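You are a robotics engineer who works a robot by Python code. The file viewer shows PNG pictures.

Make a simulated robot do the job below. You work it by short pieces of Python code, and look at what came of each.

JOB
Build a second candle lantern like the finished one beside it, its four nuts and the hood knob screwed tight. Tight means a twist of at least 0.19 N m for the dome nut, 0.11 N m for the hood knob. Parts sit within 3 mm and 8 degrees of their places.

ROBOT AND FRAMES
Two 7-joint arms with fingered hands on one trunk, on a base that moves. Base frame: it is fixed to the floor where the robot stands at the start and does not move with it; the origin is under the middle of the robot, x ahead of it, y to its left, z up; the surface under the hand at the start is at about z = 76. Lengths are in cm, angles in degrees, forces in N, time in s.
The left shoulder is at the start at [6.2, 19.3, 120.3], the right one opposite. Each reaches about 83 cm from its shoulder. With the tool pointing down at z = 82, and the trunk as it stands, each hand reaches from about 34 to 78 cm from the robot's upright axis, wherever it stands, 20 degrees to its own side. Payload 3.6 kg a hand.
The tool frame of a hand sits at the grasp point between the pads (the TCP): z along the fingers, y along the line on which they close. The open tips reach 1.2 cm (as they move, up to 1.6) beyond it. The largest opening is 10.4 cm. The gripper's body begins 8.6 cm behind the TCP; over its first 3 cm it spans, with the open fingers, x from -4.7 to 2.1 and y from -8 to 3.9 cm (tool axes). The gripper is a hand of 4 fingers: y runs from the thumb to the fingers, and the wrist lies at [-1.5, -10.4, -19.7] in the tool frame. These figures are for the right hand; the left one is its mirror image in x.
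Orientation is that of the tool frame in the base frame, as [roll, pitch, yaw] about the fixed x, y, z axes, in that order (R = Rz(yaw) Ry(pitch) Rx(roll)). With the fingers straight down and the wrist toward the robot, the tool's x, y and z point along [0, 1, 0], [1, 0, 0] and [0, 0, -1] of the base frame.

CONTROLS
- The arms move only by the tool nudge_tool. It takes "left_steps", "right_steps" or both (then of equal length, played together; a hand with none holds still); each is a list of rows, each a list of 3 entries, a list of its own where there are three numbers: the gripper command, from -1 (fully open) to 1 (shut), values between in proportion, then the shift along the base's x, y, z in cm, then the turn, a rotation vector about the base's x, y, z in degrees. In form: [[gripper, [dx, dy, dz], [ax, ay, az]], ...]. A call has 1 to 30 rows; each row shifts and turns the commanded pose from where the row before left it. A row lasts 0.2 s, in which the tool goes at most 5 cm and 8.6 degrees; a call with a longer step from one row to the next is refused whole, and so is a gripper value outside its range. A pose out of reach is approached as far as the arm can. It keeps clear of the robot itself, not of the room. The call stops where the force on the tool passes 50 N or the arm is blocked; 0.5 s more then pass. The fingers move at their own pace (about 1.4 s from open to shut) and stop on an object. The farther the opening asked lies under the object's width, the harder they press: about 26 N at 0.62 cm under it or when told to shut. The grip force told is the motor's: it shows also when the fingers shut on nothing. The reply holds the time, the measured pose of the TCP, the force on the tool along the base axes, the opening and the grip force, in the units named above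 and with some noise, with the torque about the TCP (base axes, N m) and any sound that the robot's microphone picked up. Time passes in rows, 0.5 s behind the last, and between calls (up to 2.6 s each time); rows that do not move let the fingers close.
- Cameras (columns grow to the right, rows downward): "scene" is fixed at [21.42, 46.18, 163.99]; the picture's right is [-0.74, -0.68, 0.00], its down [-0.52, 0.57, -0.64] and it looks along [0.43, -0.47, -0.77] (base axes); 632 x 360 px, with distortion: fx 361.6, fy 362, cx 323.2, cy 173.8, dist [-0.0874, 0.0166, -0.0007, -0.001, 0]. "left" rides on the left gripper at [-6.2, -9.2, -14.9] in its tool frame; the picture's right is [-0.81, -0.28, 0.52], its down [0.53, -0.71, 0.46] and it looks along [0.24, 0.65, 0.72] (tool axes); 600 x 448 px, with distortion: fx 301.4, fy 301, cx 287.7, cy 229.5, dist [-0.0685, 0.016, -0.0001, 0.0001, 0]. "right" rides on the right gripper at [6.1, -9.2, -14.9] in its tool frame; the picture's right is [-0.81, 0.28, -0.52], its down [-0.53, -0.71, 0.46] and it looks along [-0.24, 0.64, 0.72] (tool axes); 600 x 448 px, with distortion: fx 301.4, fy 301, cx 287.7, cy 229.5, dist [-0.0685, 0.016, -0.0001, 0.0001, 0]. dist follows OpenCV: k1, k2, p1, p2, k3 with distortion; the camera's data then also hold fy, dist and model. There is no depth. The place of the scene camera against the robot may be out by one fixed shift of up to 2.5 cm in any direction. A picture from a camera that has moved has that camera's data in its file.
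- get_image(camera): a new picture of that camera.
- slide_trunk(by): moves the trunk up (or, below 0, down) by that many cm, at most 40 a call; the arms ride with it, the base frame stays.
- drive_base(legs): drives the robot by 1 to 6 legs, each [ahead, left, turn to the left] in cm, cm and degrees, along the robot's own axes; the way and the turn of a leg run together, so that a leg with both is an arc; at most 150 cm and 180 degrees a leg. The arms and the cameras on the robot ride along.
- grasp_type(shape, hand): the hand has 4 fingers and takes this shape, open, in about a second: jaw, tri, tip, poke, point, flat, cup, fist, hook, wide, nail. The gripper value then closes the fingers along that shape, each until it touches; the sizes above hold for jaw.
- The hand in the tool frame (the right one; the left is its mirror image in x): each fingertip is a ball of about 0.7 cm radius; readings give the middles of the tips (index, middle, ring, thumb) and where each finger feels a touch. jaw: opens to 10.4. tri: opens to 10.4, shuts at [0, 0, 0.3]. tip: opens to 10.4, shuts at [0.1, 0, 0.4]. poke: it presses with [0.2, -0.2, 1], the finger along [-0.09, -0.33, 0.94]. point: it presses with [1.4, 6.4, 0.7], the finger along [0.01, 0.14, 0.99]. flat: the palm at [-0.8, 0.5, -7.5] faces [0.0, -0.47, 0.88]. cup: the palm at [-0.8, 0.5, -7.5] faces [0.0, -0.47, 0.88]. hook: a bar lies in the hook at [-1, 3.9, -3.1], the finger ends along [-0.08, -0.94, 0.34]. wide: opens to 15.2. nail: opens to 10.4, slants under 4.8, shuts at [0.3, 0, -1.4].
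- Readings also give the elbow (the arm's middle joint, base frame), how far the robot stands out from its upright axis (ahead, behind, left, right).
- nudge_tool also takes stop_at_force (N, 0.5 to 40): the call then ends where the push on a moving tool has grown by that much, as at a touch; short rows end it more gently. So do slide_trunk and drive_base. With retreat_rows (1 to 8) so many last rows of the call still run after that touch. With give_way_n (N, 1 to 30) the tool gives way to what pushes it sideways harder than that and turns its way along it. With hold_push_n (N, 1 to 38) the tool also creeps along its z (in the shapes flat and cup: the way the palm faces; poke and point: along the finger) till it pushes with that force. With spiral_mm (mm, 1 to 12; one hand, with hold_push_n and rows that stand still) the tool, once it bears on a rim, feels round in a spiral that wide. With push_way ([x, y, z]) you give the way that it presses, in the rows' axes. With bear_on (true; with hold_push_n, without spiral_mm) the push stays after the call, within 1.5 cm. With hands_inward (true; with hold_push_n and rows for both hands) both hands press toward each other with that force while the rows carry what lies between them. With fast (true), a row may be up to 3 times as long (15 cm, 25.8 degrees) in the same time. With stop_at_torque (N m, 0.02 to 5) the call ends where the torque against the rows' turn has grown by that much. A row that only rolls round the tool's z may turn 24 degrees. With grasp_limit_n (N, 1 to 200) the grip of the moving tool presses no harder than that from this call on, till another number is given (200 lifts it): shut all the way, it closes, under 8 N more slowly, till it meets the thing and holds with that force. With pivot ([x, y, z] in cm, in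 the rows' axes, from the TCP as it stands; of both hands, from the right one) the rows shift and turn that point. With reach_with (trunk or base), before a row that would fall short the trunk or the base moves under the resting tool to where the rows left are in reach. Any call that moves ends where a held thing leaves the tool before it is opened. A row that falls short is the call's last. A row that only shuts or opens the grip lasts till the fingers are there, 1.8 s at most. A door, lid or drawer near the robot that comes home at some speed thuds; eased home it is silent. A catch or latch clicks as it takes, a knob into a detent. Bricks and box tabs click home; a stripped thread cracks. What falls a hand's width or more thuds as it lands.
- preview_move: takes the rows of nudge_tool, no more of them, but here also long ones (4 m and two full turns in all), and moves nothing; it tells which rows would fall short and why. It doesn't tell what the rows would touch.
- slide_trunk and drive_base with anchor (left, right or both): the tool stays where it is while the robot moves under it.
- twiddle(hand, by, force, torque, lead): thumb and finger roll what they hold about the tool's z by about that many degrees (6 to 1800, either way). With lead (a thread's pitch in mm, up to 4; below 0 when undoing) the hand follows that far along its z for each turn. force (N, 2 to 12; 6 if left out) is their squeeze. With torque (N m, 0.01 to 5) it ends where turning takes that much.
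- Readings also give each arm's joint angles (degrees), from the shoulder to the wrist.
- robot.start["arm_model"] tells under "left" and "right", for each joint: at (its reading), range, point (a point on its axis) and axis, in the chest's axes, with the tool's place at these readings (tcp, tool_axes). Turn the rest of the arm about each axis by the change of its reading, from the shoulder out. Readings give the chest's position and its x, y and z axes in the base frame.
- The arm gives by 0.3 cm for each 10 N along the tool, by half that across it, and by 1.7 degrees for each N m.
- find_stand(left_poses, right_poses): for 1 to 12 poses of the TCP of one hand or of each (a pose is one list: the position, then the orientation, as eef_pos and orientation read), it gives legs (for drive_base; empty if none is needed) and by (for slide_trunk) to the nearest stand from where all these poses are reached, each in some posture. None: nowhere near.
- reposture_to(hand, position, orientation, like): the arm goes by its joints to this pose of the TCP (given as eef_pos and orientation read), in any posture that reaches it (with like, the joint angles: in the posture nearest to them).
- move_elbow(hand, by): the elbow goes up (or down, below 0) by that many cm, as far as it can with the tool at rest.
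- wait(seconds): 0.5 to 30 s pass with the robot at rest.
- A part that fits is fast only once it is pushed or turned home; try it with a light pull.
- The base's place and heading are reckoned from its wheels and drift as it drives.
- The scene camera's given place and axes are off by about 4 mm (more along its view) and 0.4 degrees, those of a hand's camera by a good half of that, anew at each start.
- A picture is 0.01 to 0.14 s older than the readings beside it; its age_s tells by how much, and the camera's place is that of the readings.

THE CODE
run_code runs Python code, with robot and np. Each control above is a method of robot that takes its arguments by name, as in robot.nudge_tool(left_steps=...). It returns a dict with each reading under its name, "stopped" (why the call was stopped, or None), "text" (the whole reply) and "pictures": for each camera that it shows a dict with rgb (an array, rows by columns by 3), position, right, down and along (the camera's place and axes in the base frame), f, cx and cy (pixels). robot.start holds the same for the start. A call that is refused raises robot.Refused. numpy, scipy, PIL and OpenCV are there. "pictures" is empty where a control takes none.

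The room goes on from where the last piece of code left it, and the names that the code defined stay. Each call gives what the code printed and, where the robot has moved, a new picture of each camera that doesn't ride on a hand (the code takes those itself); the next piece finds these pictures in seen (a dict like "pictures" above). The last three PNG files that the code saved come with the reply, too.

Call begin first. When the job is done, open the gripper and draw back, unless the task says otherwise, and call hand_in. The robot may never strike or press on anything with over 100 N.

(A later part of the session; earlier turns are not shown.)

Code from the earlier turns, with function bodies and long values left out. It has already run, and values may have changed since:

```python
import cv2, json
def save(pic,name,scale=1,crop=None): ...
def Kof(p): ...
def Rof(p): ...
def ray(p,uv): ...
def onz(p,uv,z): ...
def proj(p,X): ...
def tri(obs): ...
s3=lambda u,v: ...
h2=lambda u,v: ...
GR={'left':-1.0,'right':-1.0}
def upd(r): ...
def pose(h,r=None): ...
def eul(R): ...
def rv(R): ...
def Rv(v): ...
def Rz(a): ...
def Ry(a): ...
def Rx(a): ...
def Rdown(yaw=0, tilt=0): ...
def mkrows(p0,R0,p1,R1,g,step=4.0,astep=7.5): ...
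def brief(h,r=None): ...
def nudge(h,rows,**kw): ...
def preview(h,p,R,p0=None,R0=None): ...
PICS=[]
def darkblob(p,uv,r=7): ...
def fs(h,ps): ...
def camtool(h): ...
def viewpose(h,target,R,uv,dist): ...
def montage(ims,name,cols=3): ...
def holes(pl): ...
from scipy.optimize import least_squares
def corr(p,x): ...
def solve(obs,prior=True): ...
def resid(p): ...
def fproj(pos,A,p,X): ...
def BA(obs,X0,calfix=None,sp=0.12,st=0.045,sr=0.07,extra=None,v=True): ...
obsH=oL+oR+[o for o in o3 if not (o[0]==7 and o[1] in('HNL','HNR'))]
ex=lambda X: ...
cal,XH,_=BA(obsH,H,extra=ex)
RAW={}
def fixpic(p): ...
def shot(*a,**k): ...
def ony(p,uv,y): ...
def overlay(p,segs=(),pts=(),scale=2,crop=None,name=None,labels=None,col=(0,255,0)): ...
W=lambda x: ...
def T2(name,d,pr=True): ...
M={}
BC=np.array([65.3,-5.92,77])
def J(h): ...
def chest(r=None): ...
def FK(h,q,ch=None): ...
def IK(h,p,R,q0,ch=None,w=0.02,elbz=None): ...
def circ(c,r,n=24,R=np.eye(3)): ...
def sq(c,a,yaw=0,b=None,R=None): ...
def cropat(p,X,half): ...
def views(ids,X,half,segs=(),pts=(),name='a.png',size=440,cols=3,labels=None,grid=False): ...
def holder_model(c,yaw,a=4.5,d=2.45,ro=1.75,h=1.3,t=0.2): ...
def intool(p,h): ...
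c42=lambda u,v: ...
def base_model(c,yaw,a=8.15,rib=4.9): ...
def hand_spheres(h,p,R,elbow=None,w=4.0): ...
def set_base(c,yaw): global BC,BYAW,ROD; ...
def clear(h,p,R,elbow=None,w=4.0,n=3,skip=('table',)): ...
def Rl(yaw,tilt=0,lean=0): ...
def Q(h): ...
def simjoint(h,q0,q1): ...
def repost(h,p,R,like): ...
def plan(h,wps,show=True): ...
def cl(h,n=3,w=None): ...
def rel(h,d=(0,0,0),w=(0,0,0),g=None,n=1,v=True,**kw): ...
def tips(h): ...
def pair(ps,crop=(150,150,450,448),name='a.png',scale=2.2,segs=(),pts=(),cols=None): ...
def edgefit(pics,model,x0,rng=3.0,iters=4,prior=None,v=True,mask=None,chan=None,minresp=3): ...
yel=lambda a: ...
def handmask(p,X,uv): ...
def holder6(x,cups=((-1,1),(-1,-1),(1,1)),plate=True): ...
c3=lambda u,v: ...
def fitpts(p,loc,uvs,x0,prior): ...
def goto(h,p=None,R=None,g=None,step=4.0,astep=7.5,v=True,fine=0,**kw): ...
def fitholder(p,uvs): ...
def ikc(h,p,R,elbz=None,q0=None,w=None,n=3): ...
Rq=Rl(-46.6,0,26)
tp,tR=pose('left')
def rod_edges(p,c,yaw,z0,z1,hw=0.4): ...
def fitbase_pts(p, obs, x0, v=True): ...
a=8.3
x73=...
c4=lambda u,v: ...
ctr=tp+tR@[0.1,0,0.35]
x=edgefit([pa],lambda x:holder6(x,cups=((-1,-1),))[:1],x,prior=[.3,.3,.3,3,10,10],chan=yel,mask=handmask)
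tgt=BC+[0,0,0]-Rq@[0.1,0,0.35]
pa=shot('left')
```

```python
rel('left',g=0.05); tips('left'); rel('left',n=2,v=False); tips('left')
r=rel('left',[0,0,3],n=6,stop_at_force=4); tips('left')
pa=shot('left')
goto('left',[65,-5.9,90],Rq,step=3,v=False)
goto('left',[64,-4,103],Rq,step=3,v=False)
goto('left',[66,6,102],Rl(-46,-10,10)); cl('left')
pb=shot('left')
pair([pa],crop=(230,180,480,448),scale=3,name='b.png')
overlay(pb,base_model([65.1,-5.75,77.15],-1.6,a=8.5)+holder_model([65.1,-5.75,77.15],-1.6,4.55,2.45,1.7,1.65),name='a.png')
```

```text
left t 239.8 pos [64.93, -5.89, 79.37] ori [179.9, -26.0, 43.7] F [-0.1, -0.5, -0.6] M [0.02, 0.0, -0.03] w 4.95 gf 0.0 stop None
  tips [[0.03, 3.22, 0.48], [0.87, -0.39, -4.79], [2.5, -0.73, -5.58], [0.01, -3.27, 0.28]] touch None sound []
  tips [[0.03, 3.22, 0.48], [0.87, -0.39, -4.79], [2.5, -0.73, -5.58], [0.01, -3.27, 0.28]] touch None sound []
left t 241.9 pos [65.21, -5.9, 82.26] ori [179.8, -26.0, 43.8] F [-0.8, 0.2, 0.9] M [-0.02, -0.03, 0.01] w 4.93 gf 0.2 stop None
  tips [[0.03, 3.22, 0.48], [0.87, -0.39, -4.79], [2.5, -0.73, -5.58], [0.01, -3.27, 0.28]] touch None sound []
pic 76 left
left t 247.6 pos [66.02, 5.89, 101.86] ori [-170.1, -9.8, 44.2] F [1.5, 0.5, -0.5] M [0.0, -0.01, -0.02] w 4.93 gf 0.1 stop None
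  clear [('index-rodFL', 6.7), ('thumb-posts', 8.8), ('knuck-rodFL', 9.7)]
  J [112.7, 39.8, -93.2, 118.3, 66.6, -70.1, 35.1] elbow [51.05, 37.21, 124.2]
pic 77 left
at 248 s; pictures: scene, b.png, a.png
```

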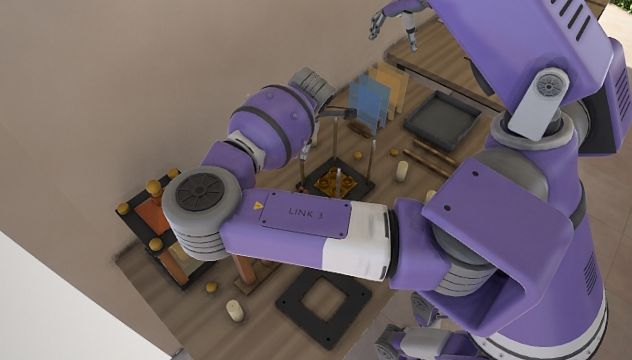

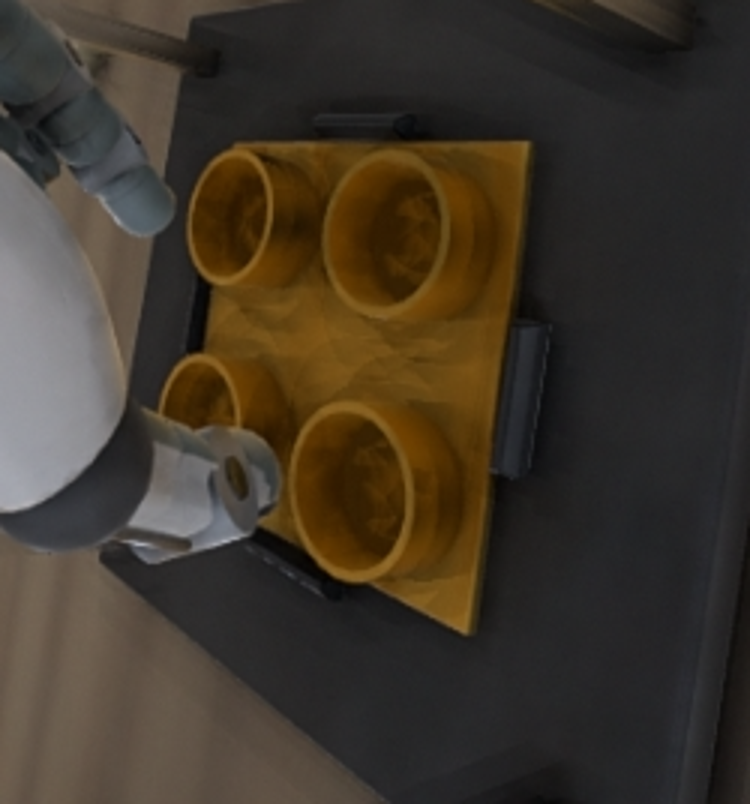

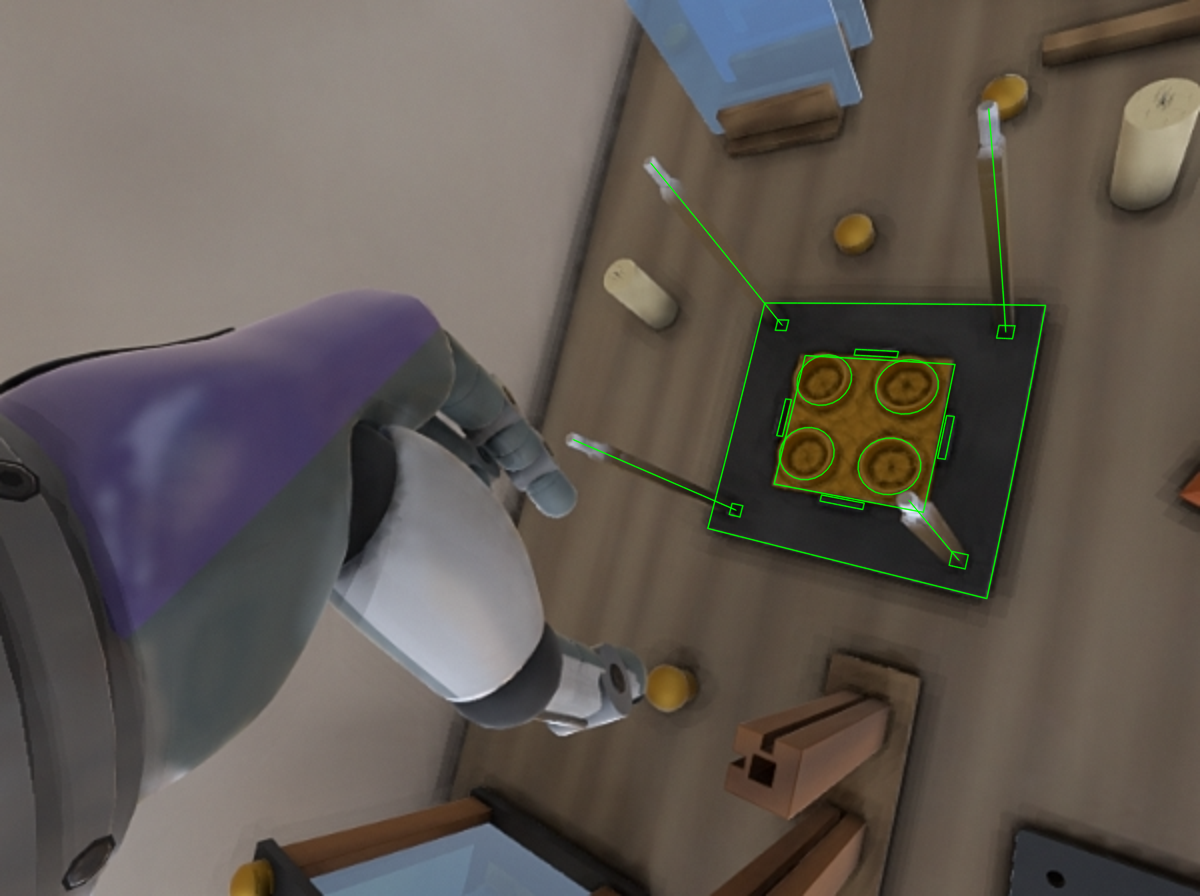

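```python
def cyl_edges(p,c,r,z0,z1,ax=(0,0,1)):
    c=np.array([c[0],c[1],0.]); d=c-p['position']; d[2]=0; L=np.linalg.norm(d); d/=L; n=np.array([-d[1],d[0],0]); s=r/L
    return [np.array([c+r*(sg*np.sqrt(1-s*s)*n-s*d)+[0,0,z] for z in (z0,z1)]) for sg in (1,-1)]
def fitcandle(pics,x0,prior):
    return edgefit(pics,lambda x:[circ(x[:3],x[3],16)],x0,prior=prior,rng=3,mask=handmask)
x=fitcandle([PICS[i] for i in (46,47,53,58,64)],[82.8,-14.2,82.6,1.35],[.5,.5,.5,.3])
views([46,47,53,58,64,77],x[:3]-[0,0,2],45,[circ(x[:3],x[3]),circ([x[0],x[1],76],x[3])],name='b.png',size=330)
C2=x.copy()
r=upd(robot.grasp_type(shape='tri',hand='left')); GR['left']=-1
goto('left',[60,25,106],Rdown(-25,0),v=False)
goto('left',[55,42,100],Rdown(-15,0),g=0.0,v=False)
goto('left',[55,42,92],Rdown(-15,0)); cl('left')
pa=shot('left','a.png')
```

```text
fit [ 82.802 -14.38   82.829   1.402] n [16, 15, 15, 15, 11] med res 0.31
left t 254.4 pos [55.18, 42.13, 92.18] ori [-179.8, -0.3, 75.1] F [0.4, 0.5, -0.7] M [0.02, 0.0, -0.02] w 5.2 gf 0.0 stop None
  clear [('knuck-posts', 7.4), ('index-posts', 7.7), ('palm-posts', 8.9)]
  J [104.6, 106.3, -108.2, 119.0, 79.1, -30.7, -0.2] elbow [19.18, 49.99, 123.48]
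pic 78 left
at 255 s; pictures: scene, b.png, a.png
```

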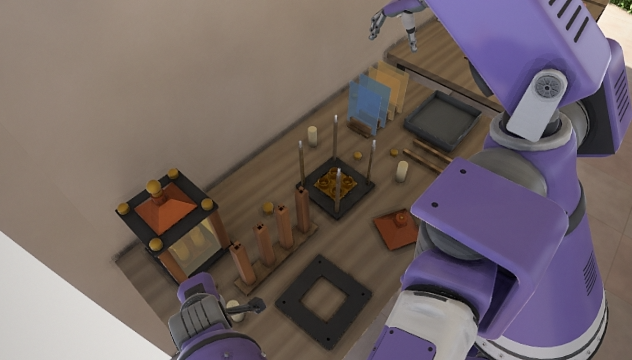

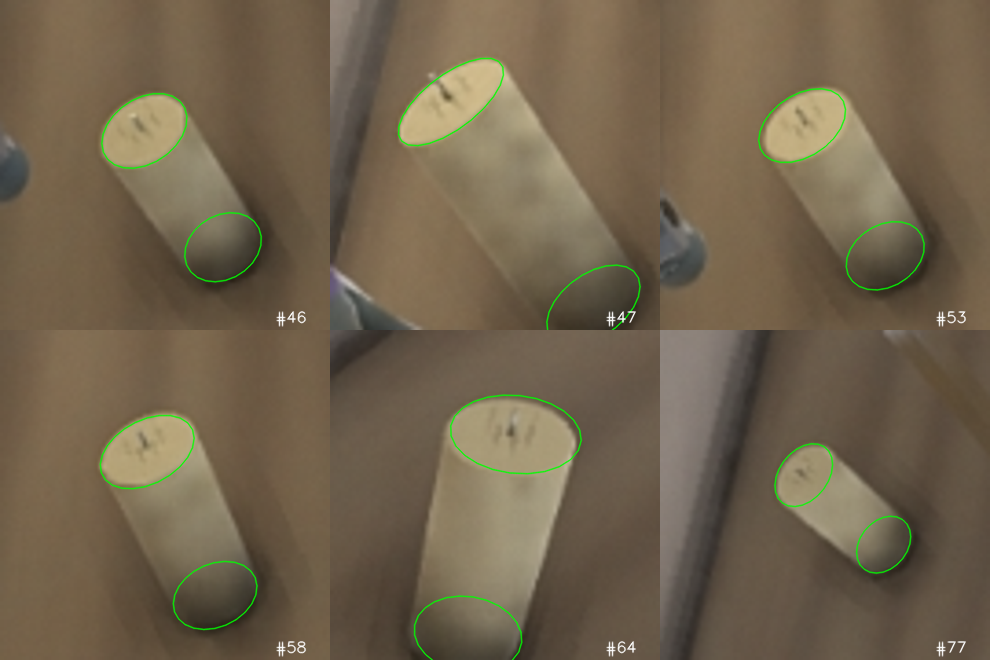

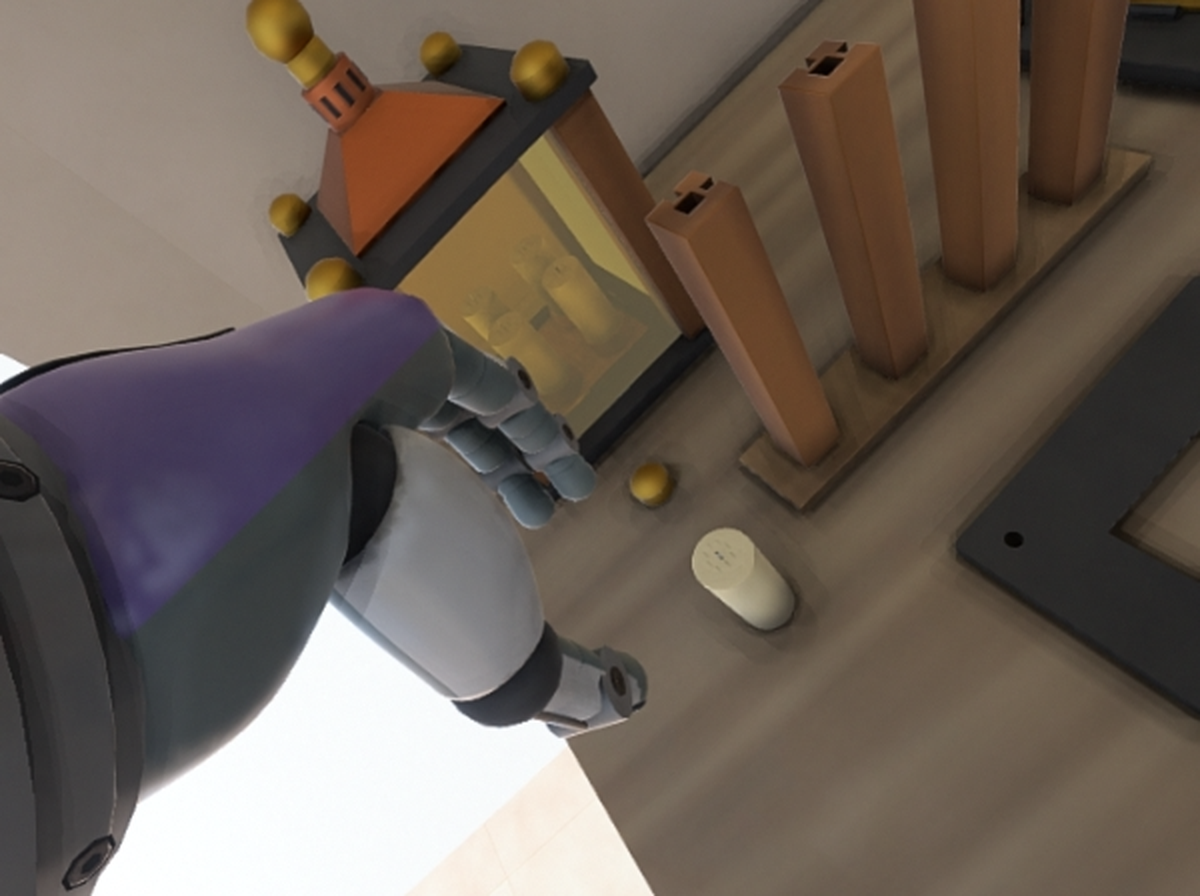

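```python
def loccandle(p,uv,z=82.82):
    c=onz(p,uv,z); x=edgefit([p],lambda x:[circ([x[0],x[1],z],1.4,20)],c[:2],rng=3,mask=handmask); return np.array([x[0],x[1],z])
c1=loccandle(pa,h2(723,559))
CUP={n:BC+Rz(BYAW)@[2.45*i,2.45*j,0.15] for n,(i,j) in dict(NL=(-1,1),FL=(1,1),FR=(1,-1),NR=(-1,-1)).items()}
for h in ('left','right'):
  for n,c in CUP.items():
    print(h,n,[(y,clear(h,[c[0],c[1],83.7],Rl(y),w=2.8,n=1)[0][1]) for y in (-105,-90,-75,-60,-45,-30,-15,0,15,30,45,60,75,90)])
Rg=Rl(-15)
goto('left',[c1[0],c1[1],86],Rg,fine=1); cl('left')
goto('left',[c1[0],c1[1],82.25],Rg,step=1,stop_at_force=4,fine=1); tips('left')
rel('left',g=1,grasp_limit_n=5); tips('left')
rel('left',g=1,n=3,grasp_limit_n=10); tips('left')
p1=shot('left')
rel('left',[0,0,4],n=5); tips('left')
p2=shot('left'); pair([p1,p2],crop=(200,180,440,420),scale=2.7)
```

```text
fit [56.84  38.965] n [19] med res 0.17
left NL [(-105, 3.0), (-90, 2.1), (-75, 0.9), (-60, -0.5), (-45, -1.6), (-30, -1.7), (-15, -1.2), (0, -0.2), (15, 0.6), (30, 1.2), (45, 1.4), (60, 1.1), (75, 0.1), (90, -0.4)]
left FL [(-105, -1.2), (-90, -0.2), (-75, 0.6), (-60, 1.2), (-45, 1.4), (-30, 1.1), (-15, 0.1), (0, -0.4), (15, 0.3), (30, 0.7), (45, 0.9), (60, 0.8), (75, 1.2), (90, 1.9)]
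left FR [(-105, 0.1), (-90, -0.4), (-75, 0.3), (-60, 0.7), (-45, 0.9), (-30, 0.8), (-15, 1.2), (0, 1.9), (15, 1.4), (30, 0.6), (45, 0.7), (60, 1.7), (75, 3.0), (90, 2.1)]
left NR [(-105, 1.2), (-90, 1.9), (-75, 1.4), (-60, 0.6), (-45, 0.7), (-30, 1.7), (-15, 3.0), (0, 2.1), (15, 0.9), (30, -0.5), (45, -1.6), (60, -1.7), (75, -1.2), (90, -0.2)]
right NL [(-105, 0.5), (-90, -0.5), (-75, -1.4), (-60, -1.7), (-45, -1.4), (-30, -0.2), (-15, 1.2), (0, 2.4), (15, 2.8), (30, 1.5), (45, 0.6), (60, 0.7), (75, 1.7), (90, 1.7)]
right FL [(-105, 1.2), (-90, 2.4), (-75, 2.8), (-60, 1.5), (-45, 0.6), (-30, 0.7), (-15, 1.7), (0, 1.7), (15, 1.1), (30, 0.8), (45, 0.9), (60, 0.7), (75, 0.1), (90, -0.4)]
right FR [(-105, 1.7), (-90, 1.7), (-75, 1.1), (-60, 0.8), (-45, 0.9), (-30, 0.7), (-15, 0.1), (0, -0.4), (15, 0.3), (30, 1.2), (45, 1.4), (60, 1.1), (75, 0.5), (90, -0.5)]
right NR [(-105, 0.1), (-90, -0.4), (-75, 0.3), (-60, 1.2), (-45, 1.4), (-30, 1.1), (-15, 0.5), (0, -0.5), (15, -1.4), (30, -1.7), (45, -1.4), (60, -0.2), (75, 1.2), (90, 2.4)]
left t 257.3 pos [56.91, 39.06, 85.96] ori [179.8, 0.1, 74.7] F [-0.5, 0.0, -0.4] M [0.01, 0.0, -0.03] w 5.2 gf 0.1 stop None
  clear [('knuck-posts', 3.6), ('palm-posts', 4.5), ('index-posts', 4.6)]
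  J [101.7, 95.6, -117.5, 115.4, 56.4, -20.3, 23.3] elbow [24.56, 50.58, 122.44]
left t 260.8 pos [56.55, 39.08, 82.3] ori [-179.9, -0.1, 74.7] F [0.7, -0.3, 1.2] M [-0.01, 0.0, 0.02] w 5.2 gf 0.1 stop None
  tips [[-0.89, 3.28, 0.42], [0.93, 3.26, 0.44], [2.48, -0.63, -5.5], [0.02, -3.32, 0.27]] touch None sound []
left t 262.5 pos [56.55, 39.1, 82.29] ori [-179.9, -0.1, 74.7] F [-0.6, 0.1, -0.7] M [-0.02, 0.01, -0.01] w 2.16 gf 3.7 stop None
  tips [[-0.87, 1.65, 0.35], [0.92, 1.65, 0.42], [2.57, -0.68, -5.76], [-0.12, -1.99, 0.32]] touch [[-0.68, 1.32, 0.32], [0.59, 1.17, 0.4], None, [0.0, -1.41, 0.26]] sound []
left t 263.3 pos [56.56, 39.08, 82.29] ori [-179.9, -0.1, 74.7] F [-0.3, 0.2, -0.5] M [-0.03, -0.02, 0.02] w 1.84 gf 10.0 stop None
  tips [[-0.86, 1.74, 0.5], [0.92, 1.65, 0.42], [2.54, -0.57, -6.35], [0.01, -1.84, 0.26]] touch [[-0.8, 1.37, 0.55], [0.63, 1.23, 0.45], None, [-0.05, -1.37, 0.33]] sound []
pic 79 left
left t 265.3 pos [56.71, 39.2, 86.33] ori [-179.9, -0.1, 74.7] F [0.0, 0.1, 0.2] M [0.04, -0.02, 0.0] w 1.83 gf 10.4 stop None
  tips [[-0.89, 1.69, 0.37], [0.92, 1.65, 0.42], [2.48, -0.54, -6.5], [0.01, -1.84, 0.26]] touch [[-0.7, 1.34, 0.38], [0.65, 1.11, 0.39], None, [0.07, -1.37, 0.29]] sound []
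pic 80 left
at 266 s; pictures: scene, a.png
```

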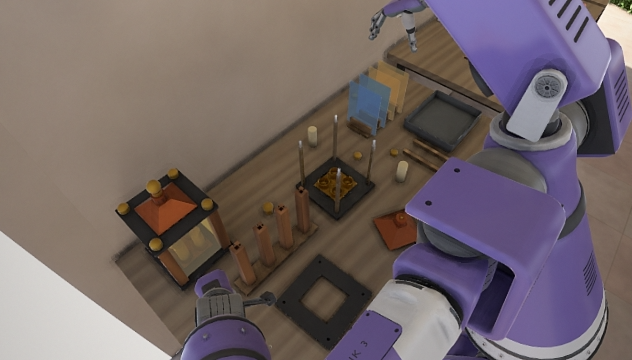

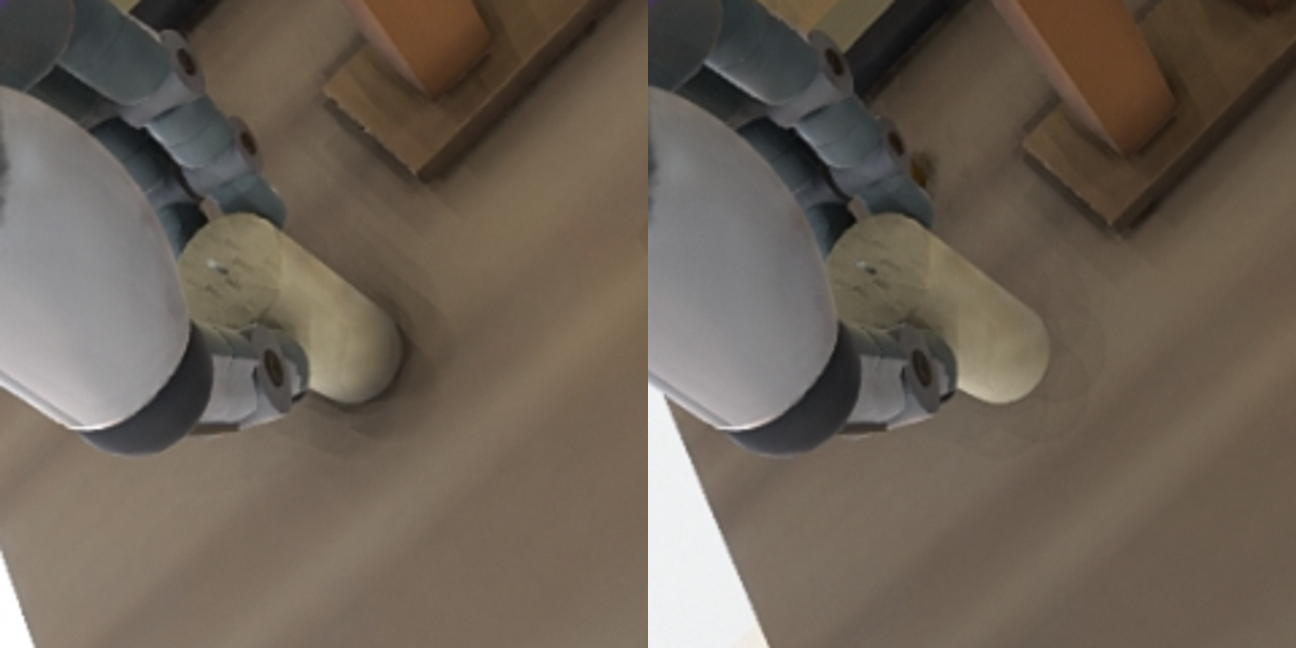

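```python
def toolpic(p):
    q=dict(p); tp,tR=p['tp'],p['tR']; A=Rof(p)@tR
    q['position']=tR.T@(p['position']-tp); q['right'],q['down'],q['along']=A; return q
def arc(c,r,a0,a1,n=12):
    a=np.radians(np.linspace(a0,a1,n+1)); return np.array(c)+np.c_[r*np.cos(a),r*np.sin(a),0*a]
def heldcandle(p,zb):
    q=toolpic(p); cpos=q['position']; a=np.degrees(np.arctan2(cpos[1],cpos[0]))
    rngs=(a-75,a+35) if p['cam']=='left' else (a-35,a+75)
    x=edgefit([q],lambda x:[arc([x[0],x[1],zb],1.4,*rngs)],[0,0],rng=4,iters=5)
    views([q],[0,0,zb/2],60,[arc([x[0],x[1],zb],1.4,*rngs),circ([0,0,zb-6.8],1.4)],name='h.png',size=480)
    return np.array([x[0],x[1],zb])
cb=heldcandle(p2,6.29)
Rc=Rl(-12); cup=CUP['NR']
goto('left',[56,38,104],Rg,v=False)
print(plan('left',[([cup[0],cup[1],104],Rc),([cup[0],cup[1],84],Rc)],False)['text'][:200])
goto('left',[cup[0],cup[1],104],Rc); cl('left')
```

```text
fit [-0.132  0.164] n [12] med res 0.07
every row is in reach
left fingertips at the last pose, as now bent (base frame): [[64.0, -9.2, 83.7], [64.1, -7.2, 83.7], [62.7, -5.3, 90.6], [60.7, -7.5, 83.7]]
left t 271.4 pos [62.26, -7.74, 103.98] ori [179.7, 0.1, 77.7] F [0.5, 0.8, -0.3] M [0.01, -0.02, 0.03] w 1.87 gf 10.1 stop None
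  clear [('thumb-rodNR', 9.7), ('index-rodNR', 10.9), ('thumb-rodNL', 11.5)]
  J [111.0, 15.2, -90.4, 118.1, 52.4, -90.1, 90.9] elbow [56.1, 24.76, 123.85]
at 271 s; pictures: scene, h.png
```

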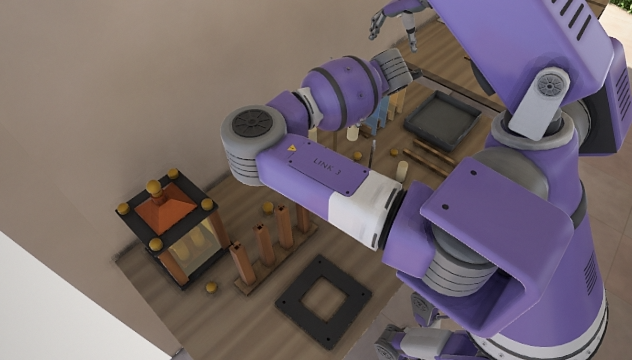

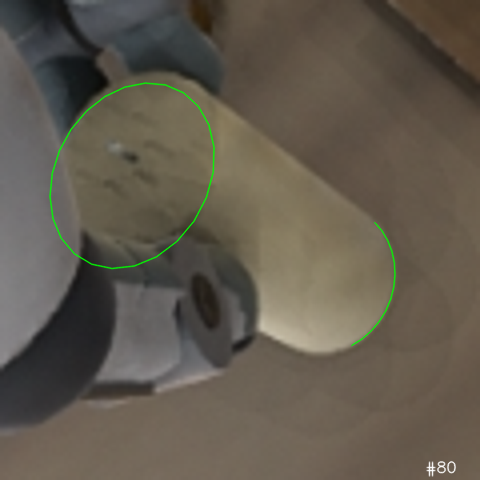

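```python
def heldcandle(p,zb):
    q=toolpic(p); cpos=q['position']; a=np.degrees(np.arctan2(cpos[1],cpos[0]))
    rngs=(a-75,a+70) if p['cam']=='left' else (a-70,a+75)
    x=edgefit([q],lambda x:[arc([x[0],x[1],zb],1.4,*rngs,n=16)],[0,0],rng=4,iters=5)
    return np.array([x[0],x[1],zb])
cb=heldcandle(p2,6.29)
t=cup-Rc@cb; 
goto('left',[t[0],t[1],92],Rc,step=3,v=False); cl('left')
goto('left',[t[0],t[1],86.5],Rc,step=1.5,stop_at_force=4); cl('left')
pa=shot('left')
hm=lambda x:holder_model([x[0],x[1],77.15],x[2],4.55,2.45,1.7,1.65)
pair([pa],crop=(230,150,480,400),scale=4,segs=hm([BC[0],BC[1],BYAW])+[circ(pa['tp']+pa['tR']@cb,1.4)])
```

```text
fit [-0.132  0.164] n [16] med res 0.06
  clear [('thumb-rodNR', 3.4), ('knuck-rodFR', 4.8), ('palm-rodNR', 4.9)]
  J [100.3, 13.4, -102.3, 111.9, 36.9, -82.0, 95.0] elbow [55.36, 23.74, 117.11]
left t 276.2 pos [62.43, -7.86, 86.57] ori [179.9, -0.1, 78.0] F [-1.1, 0.2, -0.2] M [0.04, 0.04, -0.01] w 1.8 gf 9.6 stop None
  clear [('palm-rodNR', 3.1), ('thumb-rodNR', 3.5), ('palm-rodNL', 3.8)]
  J [94.2, 12.7, -106.8, 107.3, 29.6, -77.9, 96.7] elbow [54.41, 23.46, 114.21]
pic 81 left
at 277 s; pictures: scene, a.png
```

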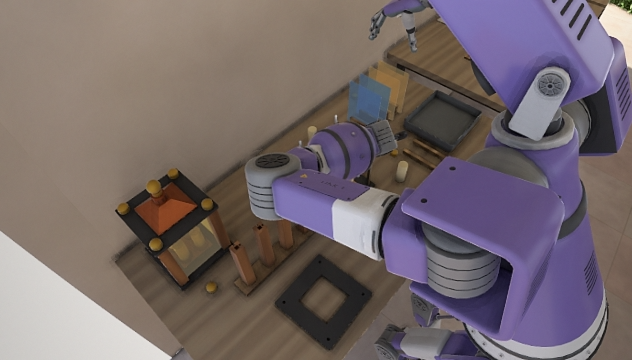

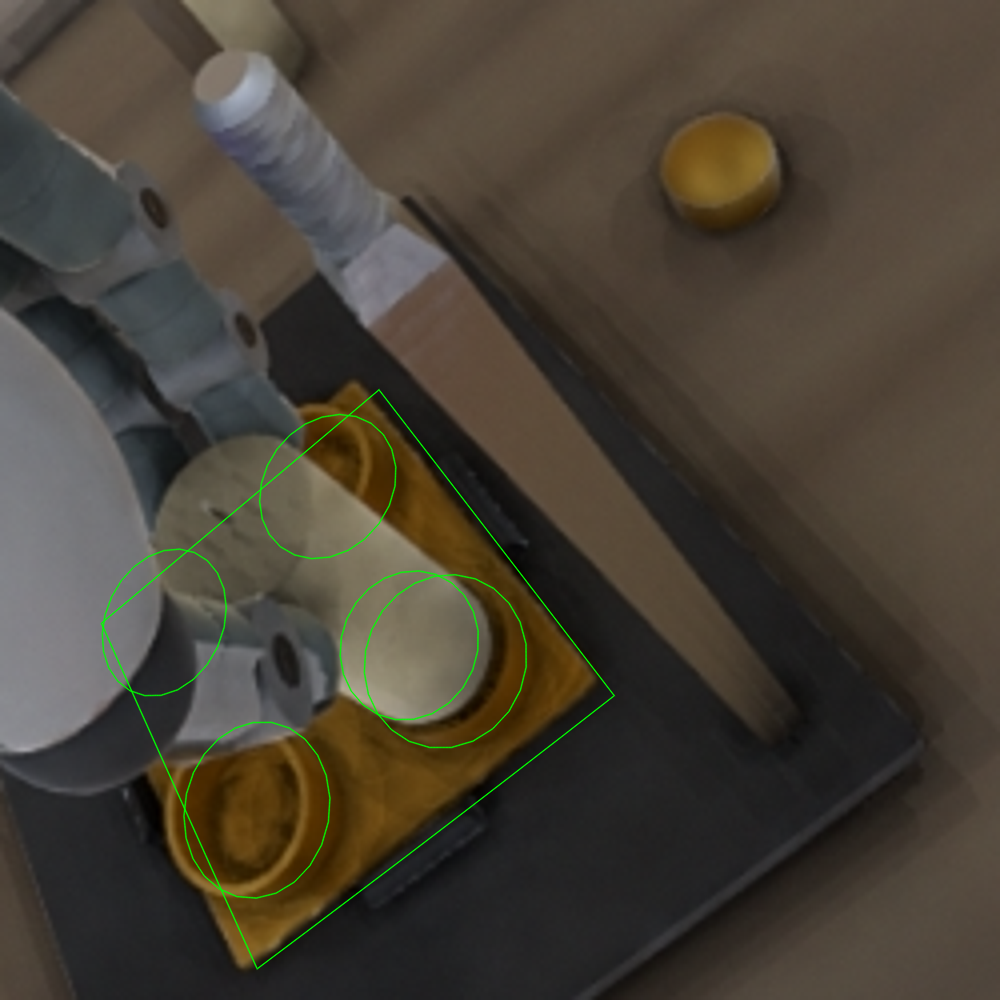

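```python
def visible(p,X,m=6):
    if (np.array(X)-p['position'])@np.array(p['along'])<2: return False
    Xc=Rof(p)@(np.array(X)-p['position'])
    if abs(Xc[0]/Xc[2])>1.2 or abs(Xc[1]/Xc[2])>0.95: return False
    uv=proj(p,X); return m<uv[0,0]<600-m and m<uv[0,1]<448-m and handmask(p,None,uv)[0]
def tiles(items,half=14,size=168,cols=8,name='a.png'):
    ims=[];TL=[]
    for n,(i,k,X) in enumerate(items):
        p=PICS[i]; c=cropat(p,X,half); sc=size/(2*half)
        im=overlay(p,[],[],scale=sc,crop=c)
        if (i,k) in CLK:
            uv=(np.array(CLK[(i,k)])-c[:2]+.5)*sc-.5; cv2.drawMarker(im,tuple(np.round(uv).astype(int).tolist()),(255,0,0),cv2.MARKER_CROSS,7,1)
        cv2.putText(im,'%d:%s'%(i,k),(2,12),0,0.4,(255,255,0),1,cv2.LINE_AA); im[:1]=0;im[:,:1]=0
        ims.append(im);TL.append((i,k,c,sc,(n%cols)*size,(n//cols)*size))
    montage(ims,name,cols); return TL
CLK={}
def click(TL,pts,size=168):
    for u,v in pts:
        for i,k,c,sc,x0,y0 in TL:
            if x0<=u<x0+size and y0<=v<y0+size: CLK[(i,k)]=((u-x0+.5)/sc-.5+c[0],(v-y0+.5)/sc-.5+c[1])
ST_={k:np.array([v[0],v[1],96.2]) for k,v in ROD.items()}
items=[(i,k,X) for i in (43,44,45,46,53,58,63,69,70,71,72,73,74,76,77,78,81) for k,X in ST_.items() if visible(PICS[i],X)]
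TL=tiles(items)
```

```text
at 277 s; pictures: a.png
```

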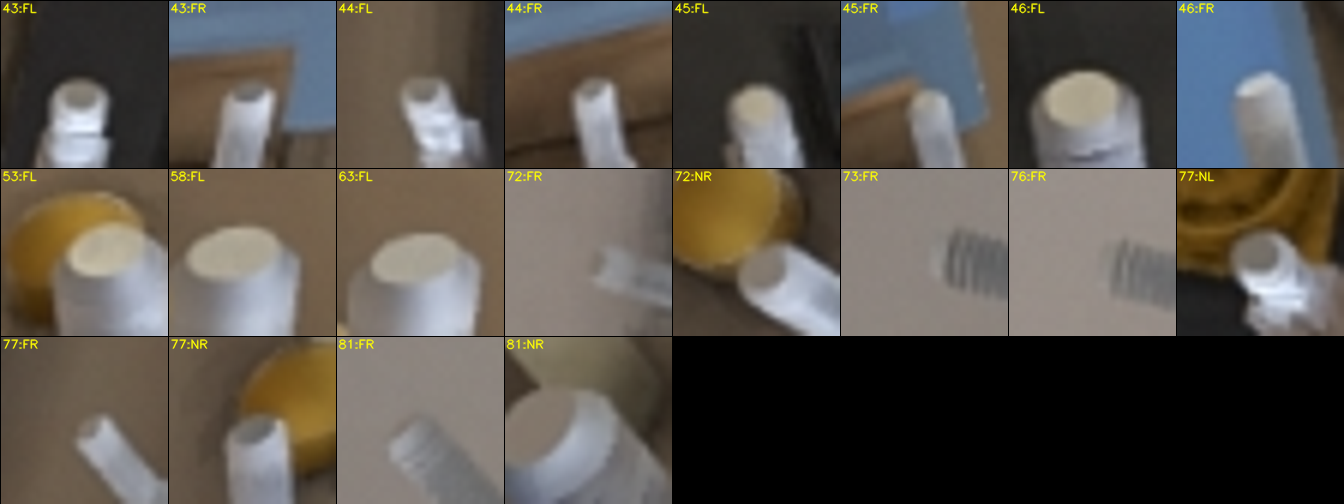

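```python
click(TL,[(79,95),(249,94),(425,92),(593,88),(753,104),(931,103),(1082,99),(1260,87),(107,249),(234,252),(416,258),(598,265),(767,268),(935,256),(1108,265),(1267,252),(92,428),(257,432),(410,432),(541,425)])
def goldblob(p,uv,r):
    a=p['rgb'].astype(float); u0,v0=int(round(uv[0])),int(round(uv[1])); r=int(r)
    if u0-r<0 or v0-r<0 or u0+r>=600 or v0+r>=448: return None
    w=a[v0-r:v0+r+1,u0-r:u0+r+1]; s=(w[...,0]-w[...,2])/(w[...,0]+10)
    bg=np.median(np.r_[s[0],s[-1],s[:,0],s[:,-1]]); fg=np.percentile(s,90)
    if fg-bg<0.15: return None
    m=np.clip((s-bg)/(fg-bg)*2.5-0.75,0,1)
    n,lab=cv2.connectedComponents((m>0.1).astype(np.uint8)); l=lab[r,r]
    if l==0: return None
    m=m*(lab==l); yy,xx=np.mgrid[-r:r+1,-r:r+1]
    return np.array([u0+(m*xx).sum()/m.sum(),v0+(m*yy).sum()/m.sum()]),m.sum()
NUT={'n1':M['n1']+[-.2,.2,0],'n2':np.array([68.1,-20,76.7]),'n3':np.array([60.1,-29.1,76.7]),'n4':np.array([88.6,-43.1,76.7])}
on=[]
for i in range(43,82):
    p=PICS[i]
    for k,X in NUT.items():
        if visible(p,X,12):
            D=np.linalg.norm(X-p['position']); uv=proj(p,X)[0]
            cosv=(X-p['position'])@p['along']/D; b=goldblob(p,uv,301/D/cosv**2*1.9)
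            if b is not None:
                rel_area=b[1]/(np.pi*(301/D)**2/cosv**3); on.append((i,k,b[0],0.4,rel_area))
print([(o[0],o[1],round(o[4],2)) for o in on])
```

```text
[(43, 'n2', np.float64(1.33)), (43, 'n4', np.float64(1.31)), (44, 'n2', np.float64(1.42)), (44, 'n3', np.float64(1.29)), (44, 'n4', np.float64(1.38)), (45, 'n2', np.float64(1.4)), (45, 'n3', np.float64(1.31)), (45, 'n4', np.float64(1.46)), (46, 'n2', np.float64(1.38)), (46, 'n3', np.float64(1.26)), (46, 'n4', np.float64(1.37)), (47, 'n2', np.float64(0.76)), (47, 'n4', np.float64(1.23)), (48, 'n2', np.float64(0.77)), (48, 'n4', np.float64(1.2)), (49, 'n2', np.float64(1.41)), (49, 'n4', np.float64(1.19)), (50, 'n2', np.float64(0.72)), (50, 'n4', np.float64(1.23)), (51, 'n2', np.float64(0.97)), (51, 'n4', np.float64(1.2)), (52, 'n2', np.float64(0.87)), (52, 'n4', np.float64(1.21)), (53, 'n3', np.float64(1.24)), (53, 'n4', np.float64(1.34)), (54, 'n2', np.float64(0.8)), (54, 'n4', np.float64(1.23)), (55, 'n4', np.float64(1.21)), (56, 'n4', np.float64(1.23)), (57, 'n4', np.float64(1.23)), (58, 'n2', np.float64(1.32)), (58, 'n3', np.float64(1.19)), (58, 'n4', np.float64(1.3)), (59, 'n2', np.float64(1.27)), (59, 'n4', np.float64(1.19)), (60, 'n2', np.float64(1.26)), (60, 'n4', np.float64(1.2)), (61, 'n2', np.float64(1.15)), (61, 'n4', np.float64(1.21)), (62, 'n2', np.float64(1.15)), (62, 'n4', np.float64(1.21)), (63, 'n2', np.float64(1.29)), (63, 'n3', np.float64(1.2)), (63, 'n4', np.float64(1.28)), (64, 'n4', np.float64(1.19)), (65, 'n4', np.float64(1.12)), (66, 'n4', np.float64(1.14)), (67, 'n4', np.float64(1.16)), (68, 'n4', np.float64(1.15)), (72, 'n2', np.float64(1.3)), (72, 'n3', np.float64(1.32)), (74, 'n2', np.float64(0.79)), (75, 'n2', np.float64(0.71)), (76, 'n2', np.float64(0.77)), (77,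 'n2', np.float64(1.46)), (77, 'n3', np.float64(1.06)), (77, 'n4', np.float64(0.1)), (78, 'n1', np.float64(1.54)), (81, 'n2', np.float64(1.45))]
at 277 s; pictures: none, as the robot has not moved
```

```python
good={'n2':(43,44,45,46,72,77,81,59),'n3':(44,45,46,53,58,63,72),'n4':(43,44,45,46,47,53,58,59,63,64,67)}
obsN=[(o[0],o[1],o[2],0.6) for o in on if o[1] in good and o[0] in good[o[1]]]
obsS=[(i,'s'+k,np.array(uv),0.4) for (i,k),uv in CLK.items()]
def BAraw(obs,X0,**kw):
    global PICS
    keep=PICS; PICS=[RAW.get(p['id'],p) for p in keep]
    try: return BA(obs,X0,**kw)
    finally: PICS=keep
X0=dict(XH); X0.update({'s'+k:v for k,v in ST_.items()}); X0.update({k:NUT[k] for k in good})
def ex2(X):
    r=[(X[a][2]-X['HFR'][2])/0.02 for a in ('HFL','HNL','HNR')]
    r+=[(X['s'+a][2]-X['sFR'][2])/0.02 for a in ('FL','NL','NR')]
    c=np.mean([X['s'+a] for a in ROD],0)
    for a,b in (('NL','FL'),('FL','FR'),('FR','NR'),('NR','NL')): r.append((np.linalg.norm(X['s'+a]-X['s'+b])-13.6)/0.02)
    r.append((np.linalg.norm(X['sNL']-X['sFR'])-13.6*2**.5)/0.02)
    r+=[(X[a][2]-X['n2'][2])/0.05 for a in ('n3','n4')]
    return r
cal2,X2,cams2=BAraw(obsH+obsN+obsS,X0,extra=ex2,st=0.06,sr=0.12)
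```

```text
chi pix 0.4922715936108103 chi pose 0.5113860125672062
L [ 0.128  0.128  0.421  0.085 -0.143  0.155] [0.062 0.053 0.078 0.067 0.067 0.078]
R [ 0.062  0.028 -0.027  0.314  0.04  -0.37 ] [0.074 0.071 0.085 0.088 0.081 0.087]
HFR [52.099 15.354 76.699] +- [0.046 0.046 0.08 ]
HFL [51.266 28.941 76.715] +- [0.044 0.045 0.081]
HNL [37.684 28.132 76.687] +- [0.042 0.044 0.08 ]
HNR [38.502 14.531 76.69 ] +- [0.041 0.047 0.08 ]
sNL [58.538  1.357 96.195] +- [0.055 0.056 0.082]
sFL [72.148  0.972 96.197] +- [0.053 0.051 0.08 ]
sFR [ 71.746 -12.62   96.195] +- [0.053 0.052 0.079]
sNR [ 58.158 -12.224  96.198] +- [0.054 0.054 0.081]
n2 [ 68.19  -19.777  76.499] +- [0.065 0.076 0.105]
n3 [ 60.256 -28.849  76.501] +- [0.076 0.101 0.11 ]
n4 [ 88.351 -42.792  76.514] +- [0.097 0.172 0.114]
at 277 s; pictures: none, as the robot has not moved
```

```python
cal=cal2.copy()
for p in PICS:
    if p['id'] in RAW:
        p.update(corr(RAW[p['id']],cal[:6] if p['cam']=='left' else cal[6:12])); p['fixed']=True
def adj(i,cams):
    q=dict(PICS[i]); q['position']=cams[i][0]; q['right'],q['down'],q['along']=cams[i][1]; return q
set_base([65.15,-5.63],-1.65)
c3b=lambda u,v:((u+.5)/3-.5+230,(v+.5)/3-.5+180)
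c4b=lambda u,v:((u+.5)/4-.5+230,(v+.5)/4-.5+150)
q76,q77,q81=[adj(i,cams2) for i in (76,77,81)]
for nm,o in dict(NR=[(q76,c3b(530,143)),(q81,c4b(598,682))],NL=[(q76,c3b(470,632)),(q81,c4b(243,966))],FR=[(q76,c3b(238,145)),(q81,c4b(355,381))],cupNL=[(q76,c3b(351,491)),(q81,c4b(238,807))],baseFR=[(q76,c3b(190,18)),(q77,h2(765,302))],baseNR=[(q81,c4b(922,728)),(q77,h2(1046,305)),(adj(73,cams2),h2(976,288))]).items(): print(nm,*tri(o))
views([q76,q77,q81],BC+[0,0,1],85,holder_model([BC[0],BC[1],77.3],BYAW,4.55,2.45,1.7,1.65),size=480)
```

```text
NR [ 60.48 -10.18  78.  ] [0.02 0.02]
NL [60.59 -1.15 77.84] [0.03 0.03]
FR [ 69.79 -10.2   77.71] [0. 0.]
cupNL [62.61 -3.17 79.25] [0. 0.]
baseFR [ 73.14 -14.18  77.7 ] [0.01 0.01]
baseNR [ 56.48 -13.89  77.2 ] [0.12 0.1  0.02]
at 277 s; pictures: a.png
```

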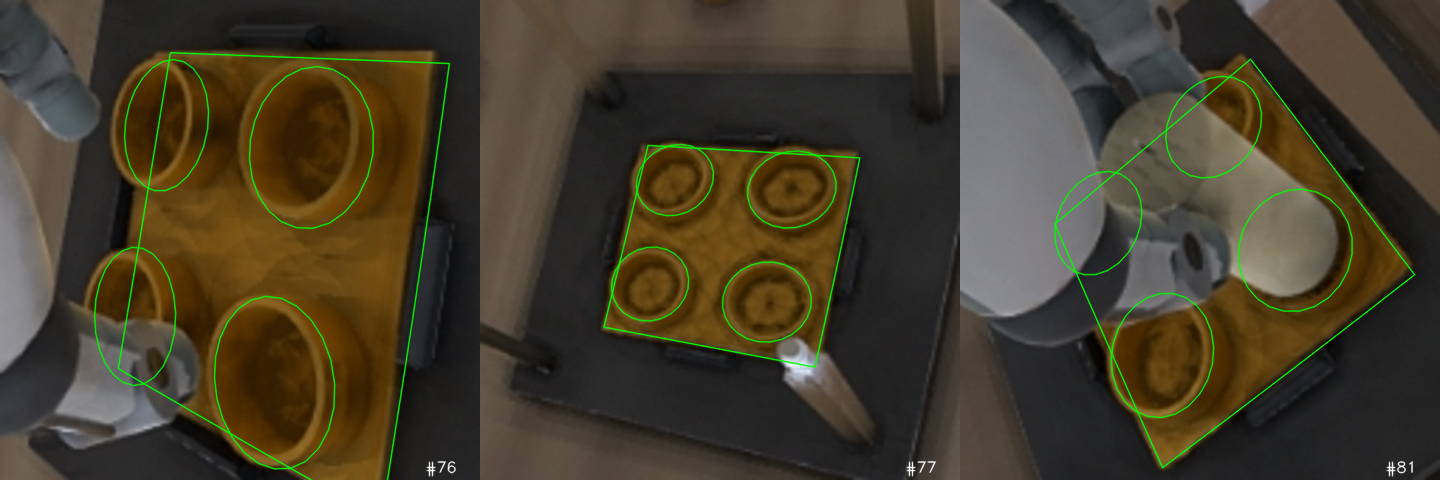

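```python
def fitcups(p,names,x0=None,zr=79.25,v=True):
    x0=np.array([BC[0],BC[1]]) if x0 is None else x0
    sg=dict(NL=(-1,1),FL=(1,1),FR=(1,-1),NR=(-1,-1))
    def model(x):
        s=[]
        for n in names:
            c=np.array([x[0],x[1],zr])+Rz(BYAW)@[2.45*sg[n][0],2.45*sg[n][1],0]
            s.append(circ(c,1.6,24))
        return s
    # rim = bright ridge: maximise the ridge response directly
    from scipy.ndimage import map_coordinates,gaussian_filter
    g=p['rgb'].astype(float)[...,:2].mean(2); rid=gaussian_filter(g,0.7)-gaussian_filter(g,2.0)
    A=Rof(p);best=None
    def sc(x):
        X=np.concatenate([circ(c[:-1].mean(0),1.6,72) for c in model(x)]); uv=fproj(p['position'],A,p,X)
        return np.clip(map_coordinates(rid,[uv[:,1],uv[:,0]],order=1),-4,6).mean()
    G=[(sc(x0+[a,b]),a,b) for a in np.arange(-.6,.61,.04) for b in np.arange(-.6,.61,.04)]
    s,a,b=max(G); x=x0+[a,b]
    if v: print('cups',x,round(s,2))
    return x,model
x,mod=fitcups(pa,['NL','NR','FR'])
cb=heldcandle(pa,6.29); cw=pa['tp']+pa['tR']@cb
cupw=np.r_[x,0]+Rz(BYAW)@[-2.45,-2.45,0]; print(cw,cupw)
pair([pa],crop=(260,230,410,400),scale=5,segs=mod(x)+[circ(cw,1.4)])
```

```text
cups [65.15 -5.47] 2.17
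fit [-0.277 -0.056] n [16] med res 0.08
[62.33 -8.11 80.29] [62.63 -7.85  0.  ]
at 277 s; pictures: a.png
```

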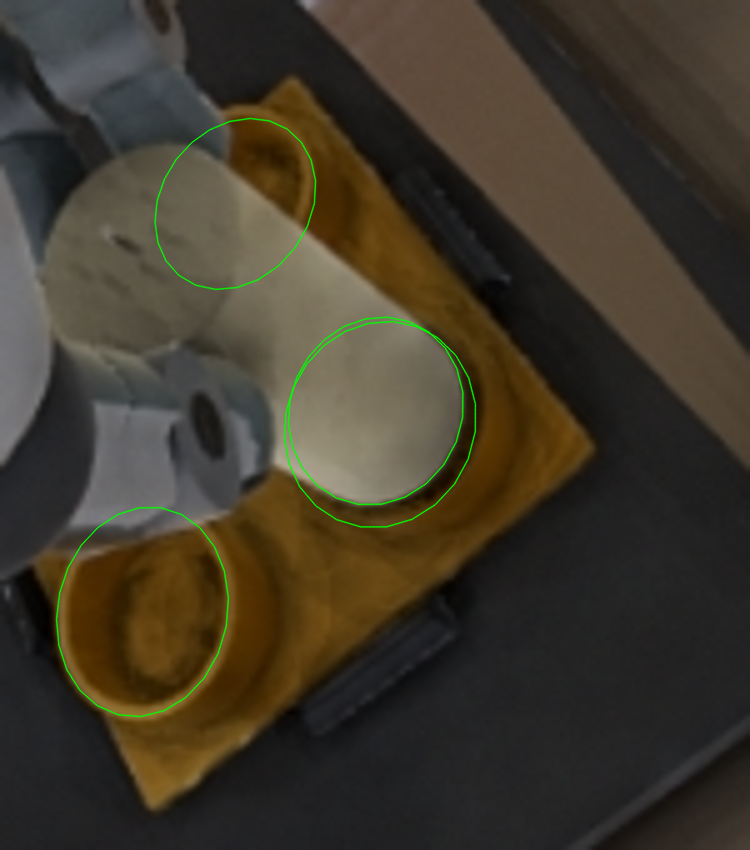

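```python
p0=pose('left')[0]
goto('left',p0+[0.22,0.2,-0.6],Rc,fine=1)
pa=shot('left',wait=False)
r=rel('left',[0,0,-2.2],n=11,stop_at_force=3); tips('left')
pb=shot('left'); brief('left')
pair([pa,pb],crop=(260,230,410,400),scale=4.5)
```

```text
left t 278.7 pos [62.76, -7.83, 86.06] ori [-179.8, 0.3, 77.9] F [0.0, 0.0, 0.3] M [0.01, -0.01, -0.03] w 1.79 gf 10.0 stop None
pic 82 left
left t 281.4 pos [62.75, -7.82, 84.37] ori [-179.8, 0.3, 77.9] F [0.0, -0.9, 0.8] M [-0.03, -0.02, -0.01] w 1.78 gf 9.9 stop stopped in row 11 (left hand): the force on the tool changed by as much as was asked; the commanded pose now lies on the row's line, as far along as the tool got
  tips [[-0.95, 1.76, 0.41], [0.9, 1.43, 0.38], [2.55, -0.4, -6.46], [0.01, -1.91, 0.27]] touch [[-0.78, 1.31, 0.33], [0.64, 1.08, 0.41], None, [-0.1, -1.42, 0.37]] sound []
pic 83 left
left t 281.9 pos [62.76, -7.82, 84.37] ori [-179.8, 0.3, 77.9] F [0.7, 0.4, 0.0] M [0.01, 0.01, -0.01] w 1.78 gf 10.1 stop None
at 282 s; pictures: scene, a.png
```

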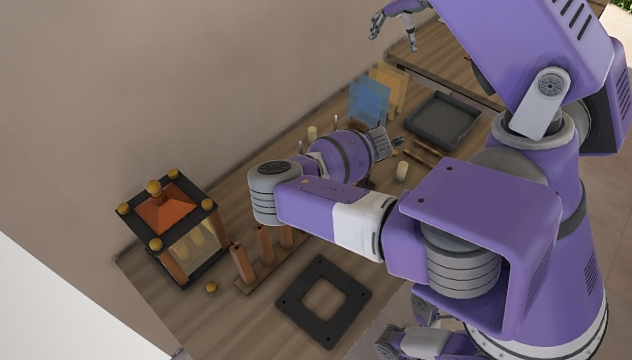

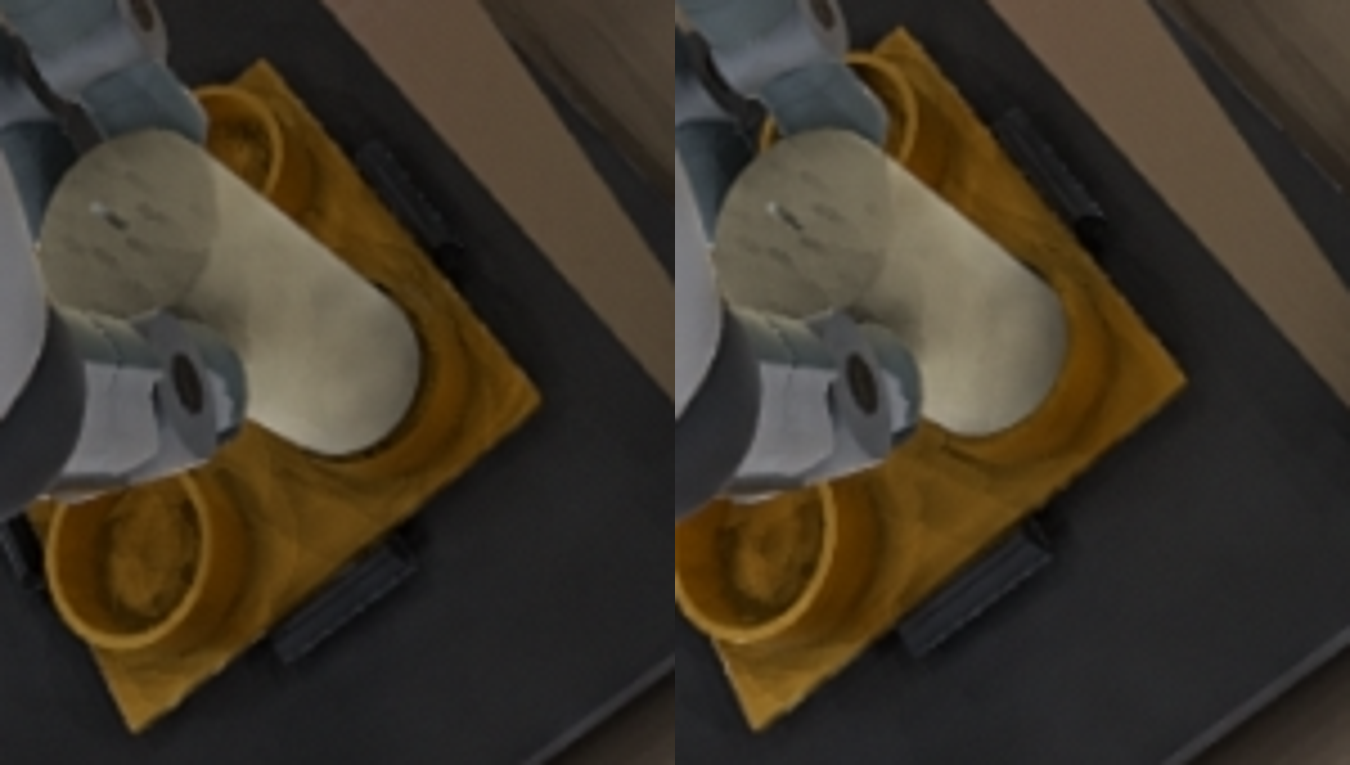

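```python
r=rel('left',[0,0,-0.8],n=8,stop_at_force=6); tips('left')
pa=shot('left'); brief('left')
r=rel('left',[0,0,-0.3],n=3); r=upd(robot.wait(seconds=1)); brief('left')
pb=shot('left'); 
pair([pa,pb],crop=(260,230,410,400),scale=4.5)
```

```text
left t 283.3 pos [62.78, -7.85, 84.34] ori [-179.8, 0.3, 77.9] F [-0.6, -0.4, 1.5] M [0.02, 0.0, -0.01] w 1.91 gf 9.7 stop stopped in row 5 (left hand): the force on the tool changed by as much as was asked; the commanded pose now lies on the row's line, as far along as the tool got
  tips [[-0.95, 1.76, 0.41], [0.9, 1.43, 0.38], [2.55, -0.4, -6.46], [-0.07, -1.85, 0.3]] touch [[-0.83, 1.3, 0.36], [0.52, 1.17, 0.35], None, [-0.08, -1.36, 0.31]] sound []
pic 84 left
left t 283.8 pos [62.77, -7.86, 84.34] ori [-179.8, 0.3, 77.9] F [-0.5, 0.4, 1.5] M [-0.02, -0.02, 0.0] w 1.91 gf 9.9 stop None
left t 284.7 pos [62.82, -7.8, 84.33] ori [-179.8, 0.4, 78.0] F [0.1, 1.1, 4.6] M [-0.03, -0.05, 0.0] w 1.91 gf 10.5 stop None
left t 285.7 pos [62.82, -7.81, 84.33] ori [-179.8, 0.4, 78.0] F [-0.7, 0.1, 4.8] M [-0.01, -0.04, -0.02] w 1.91 gf 10.1 stop None
pic 85 left
at 286 s; pictures: scene, a.png
```

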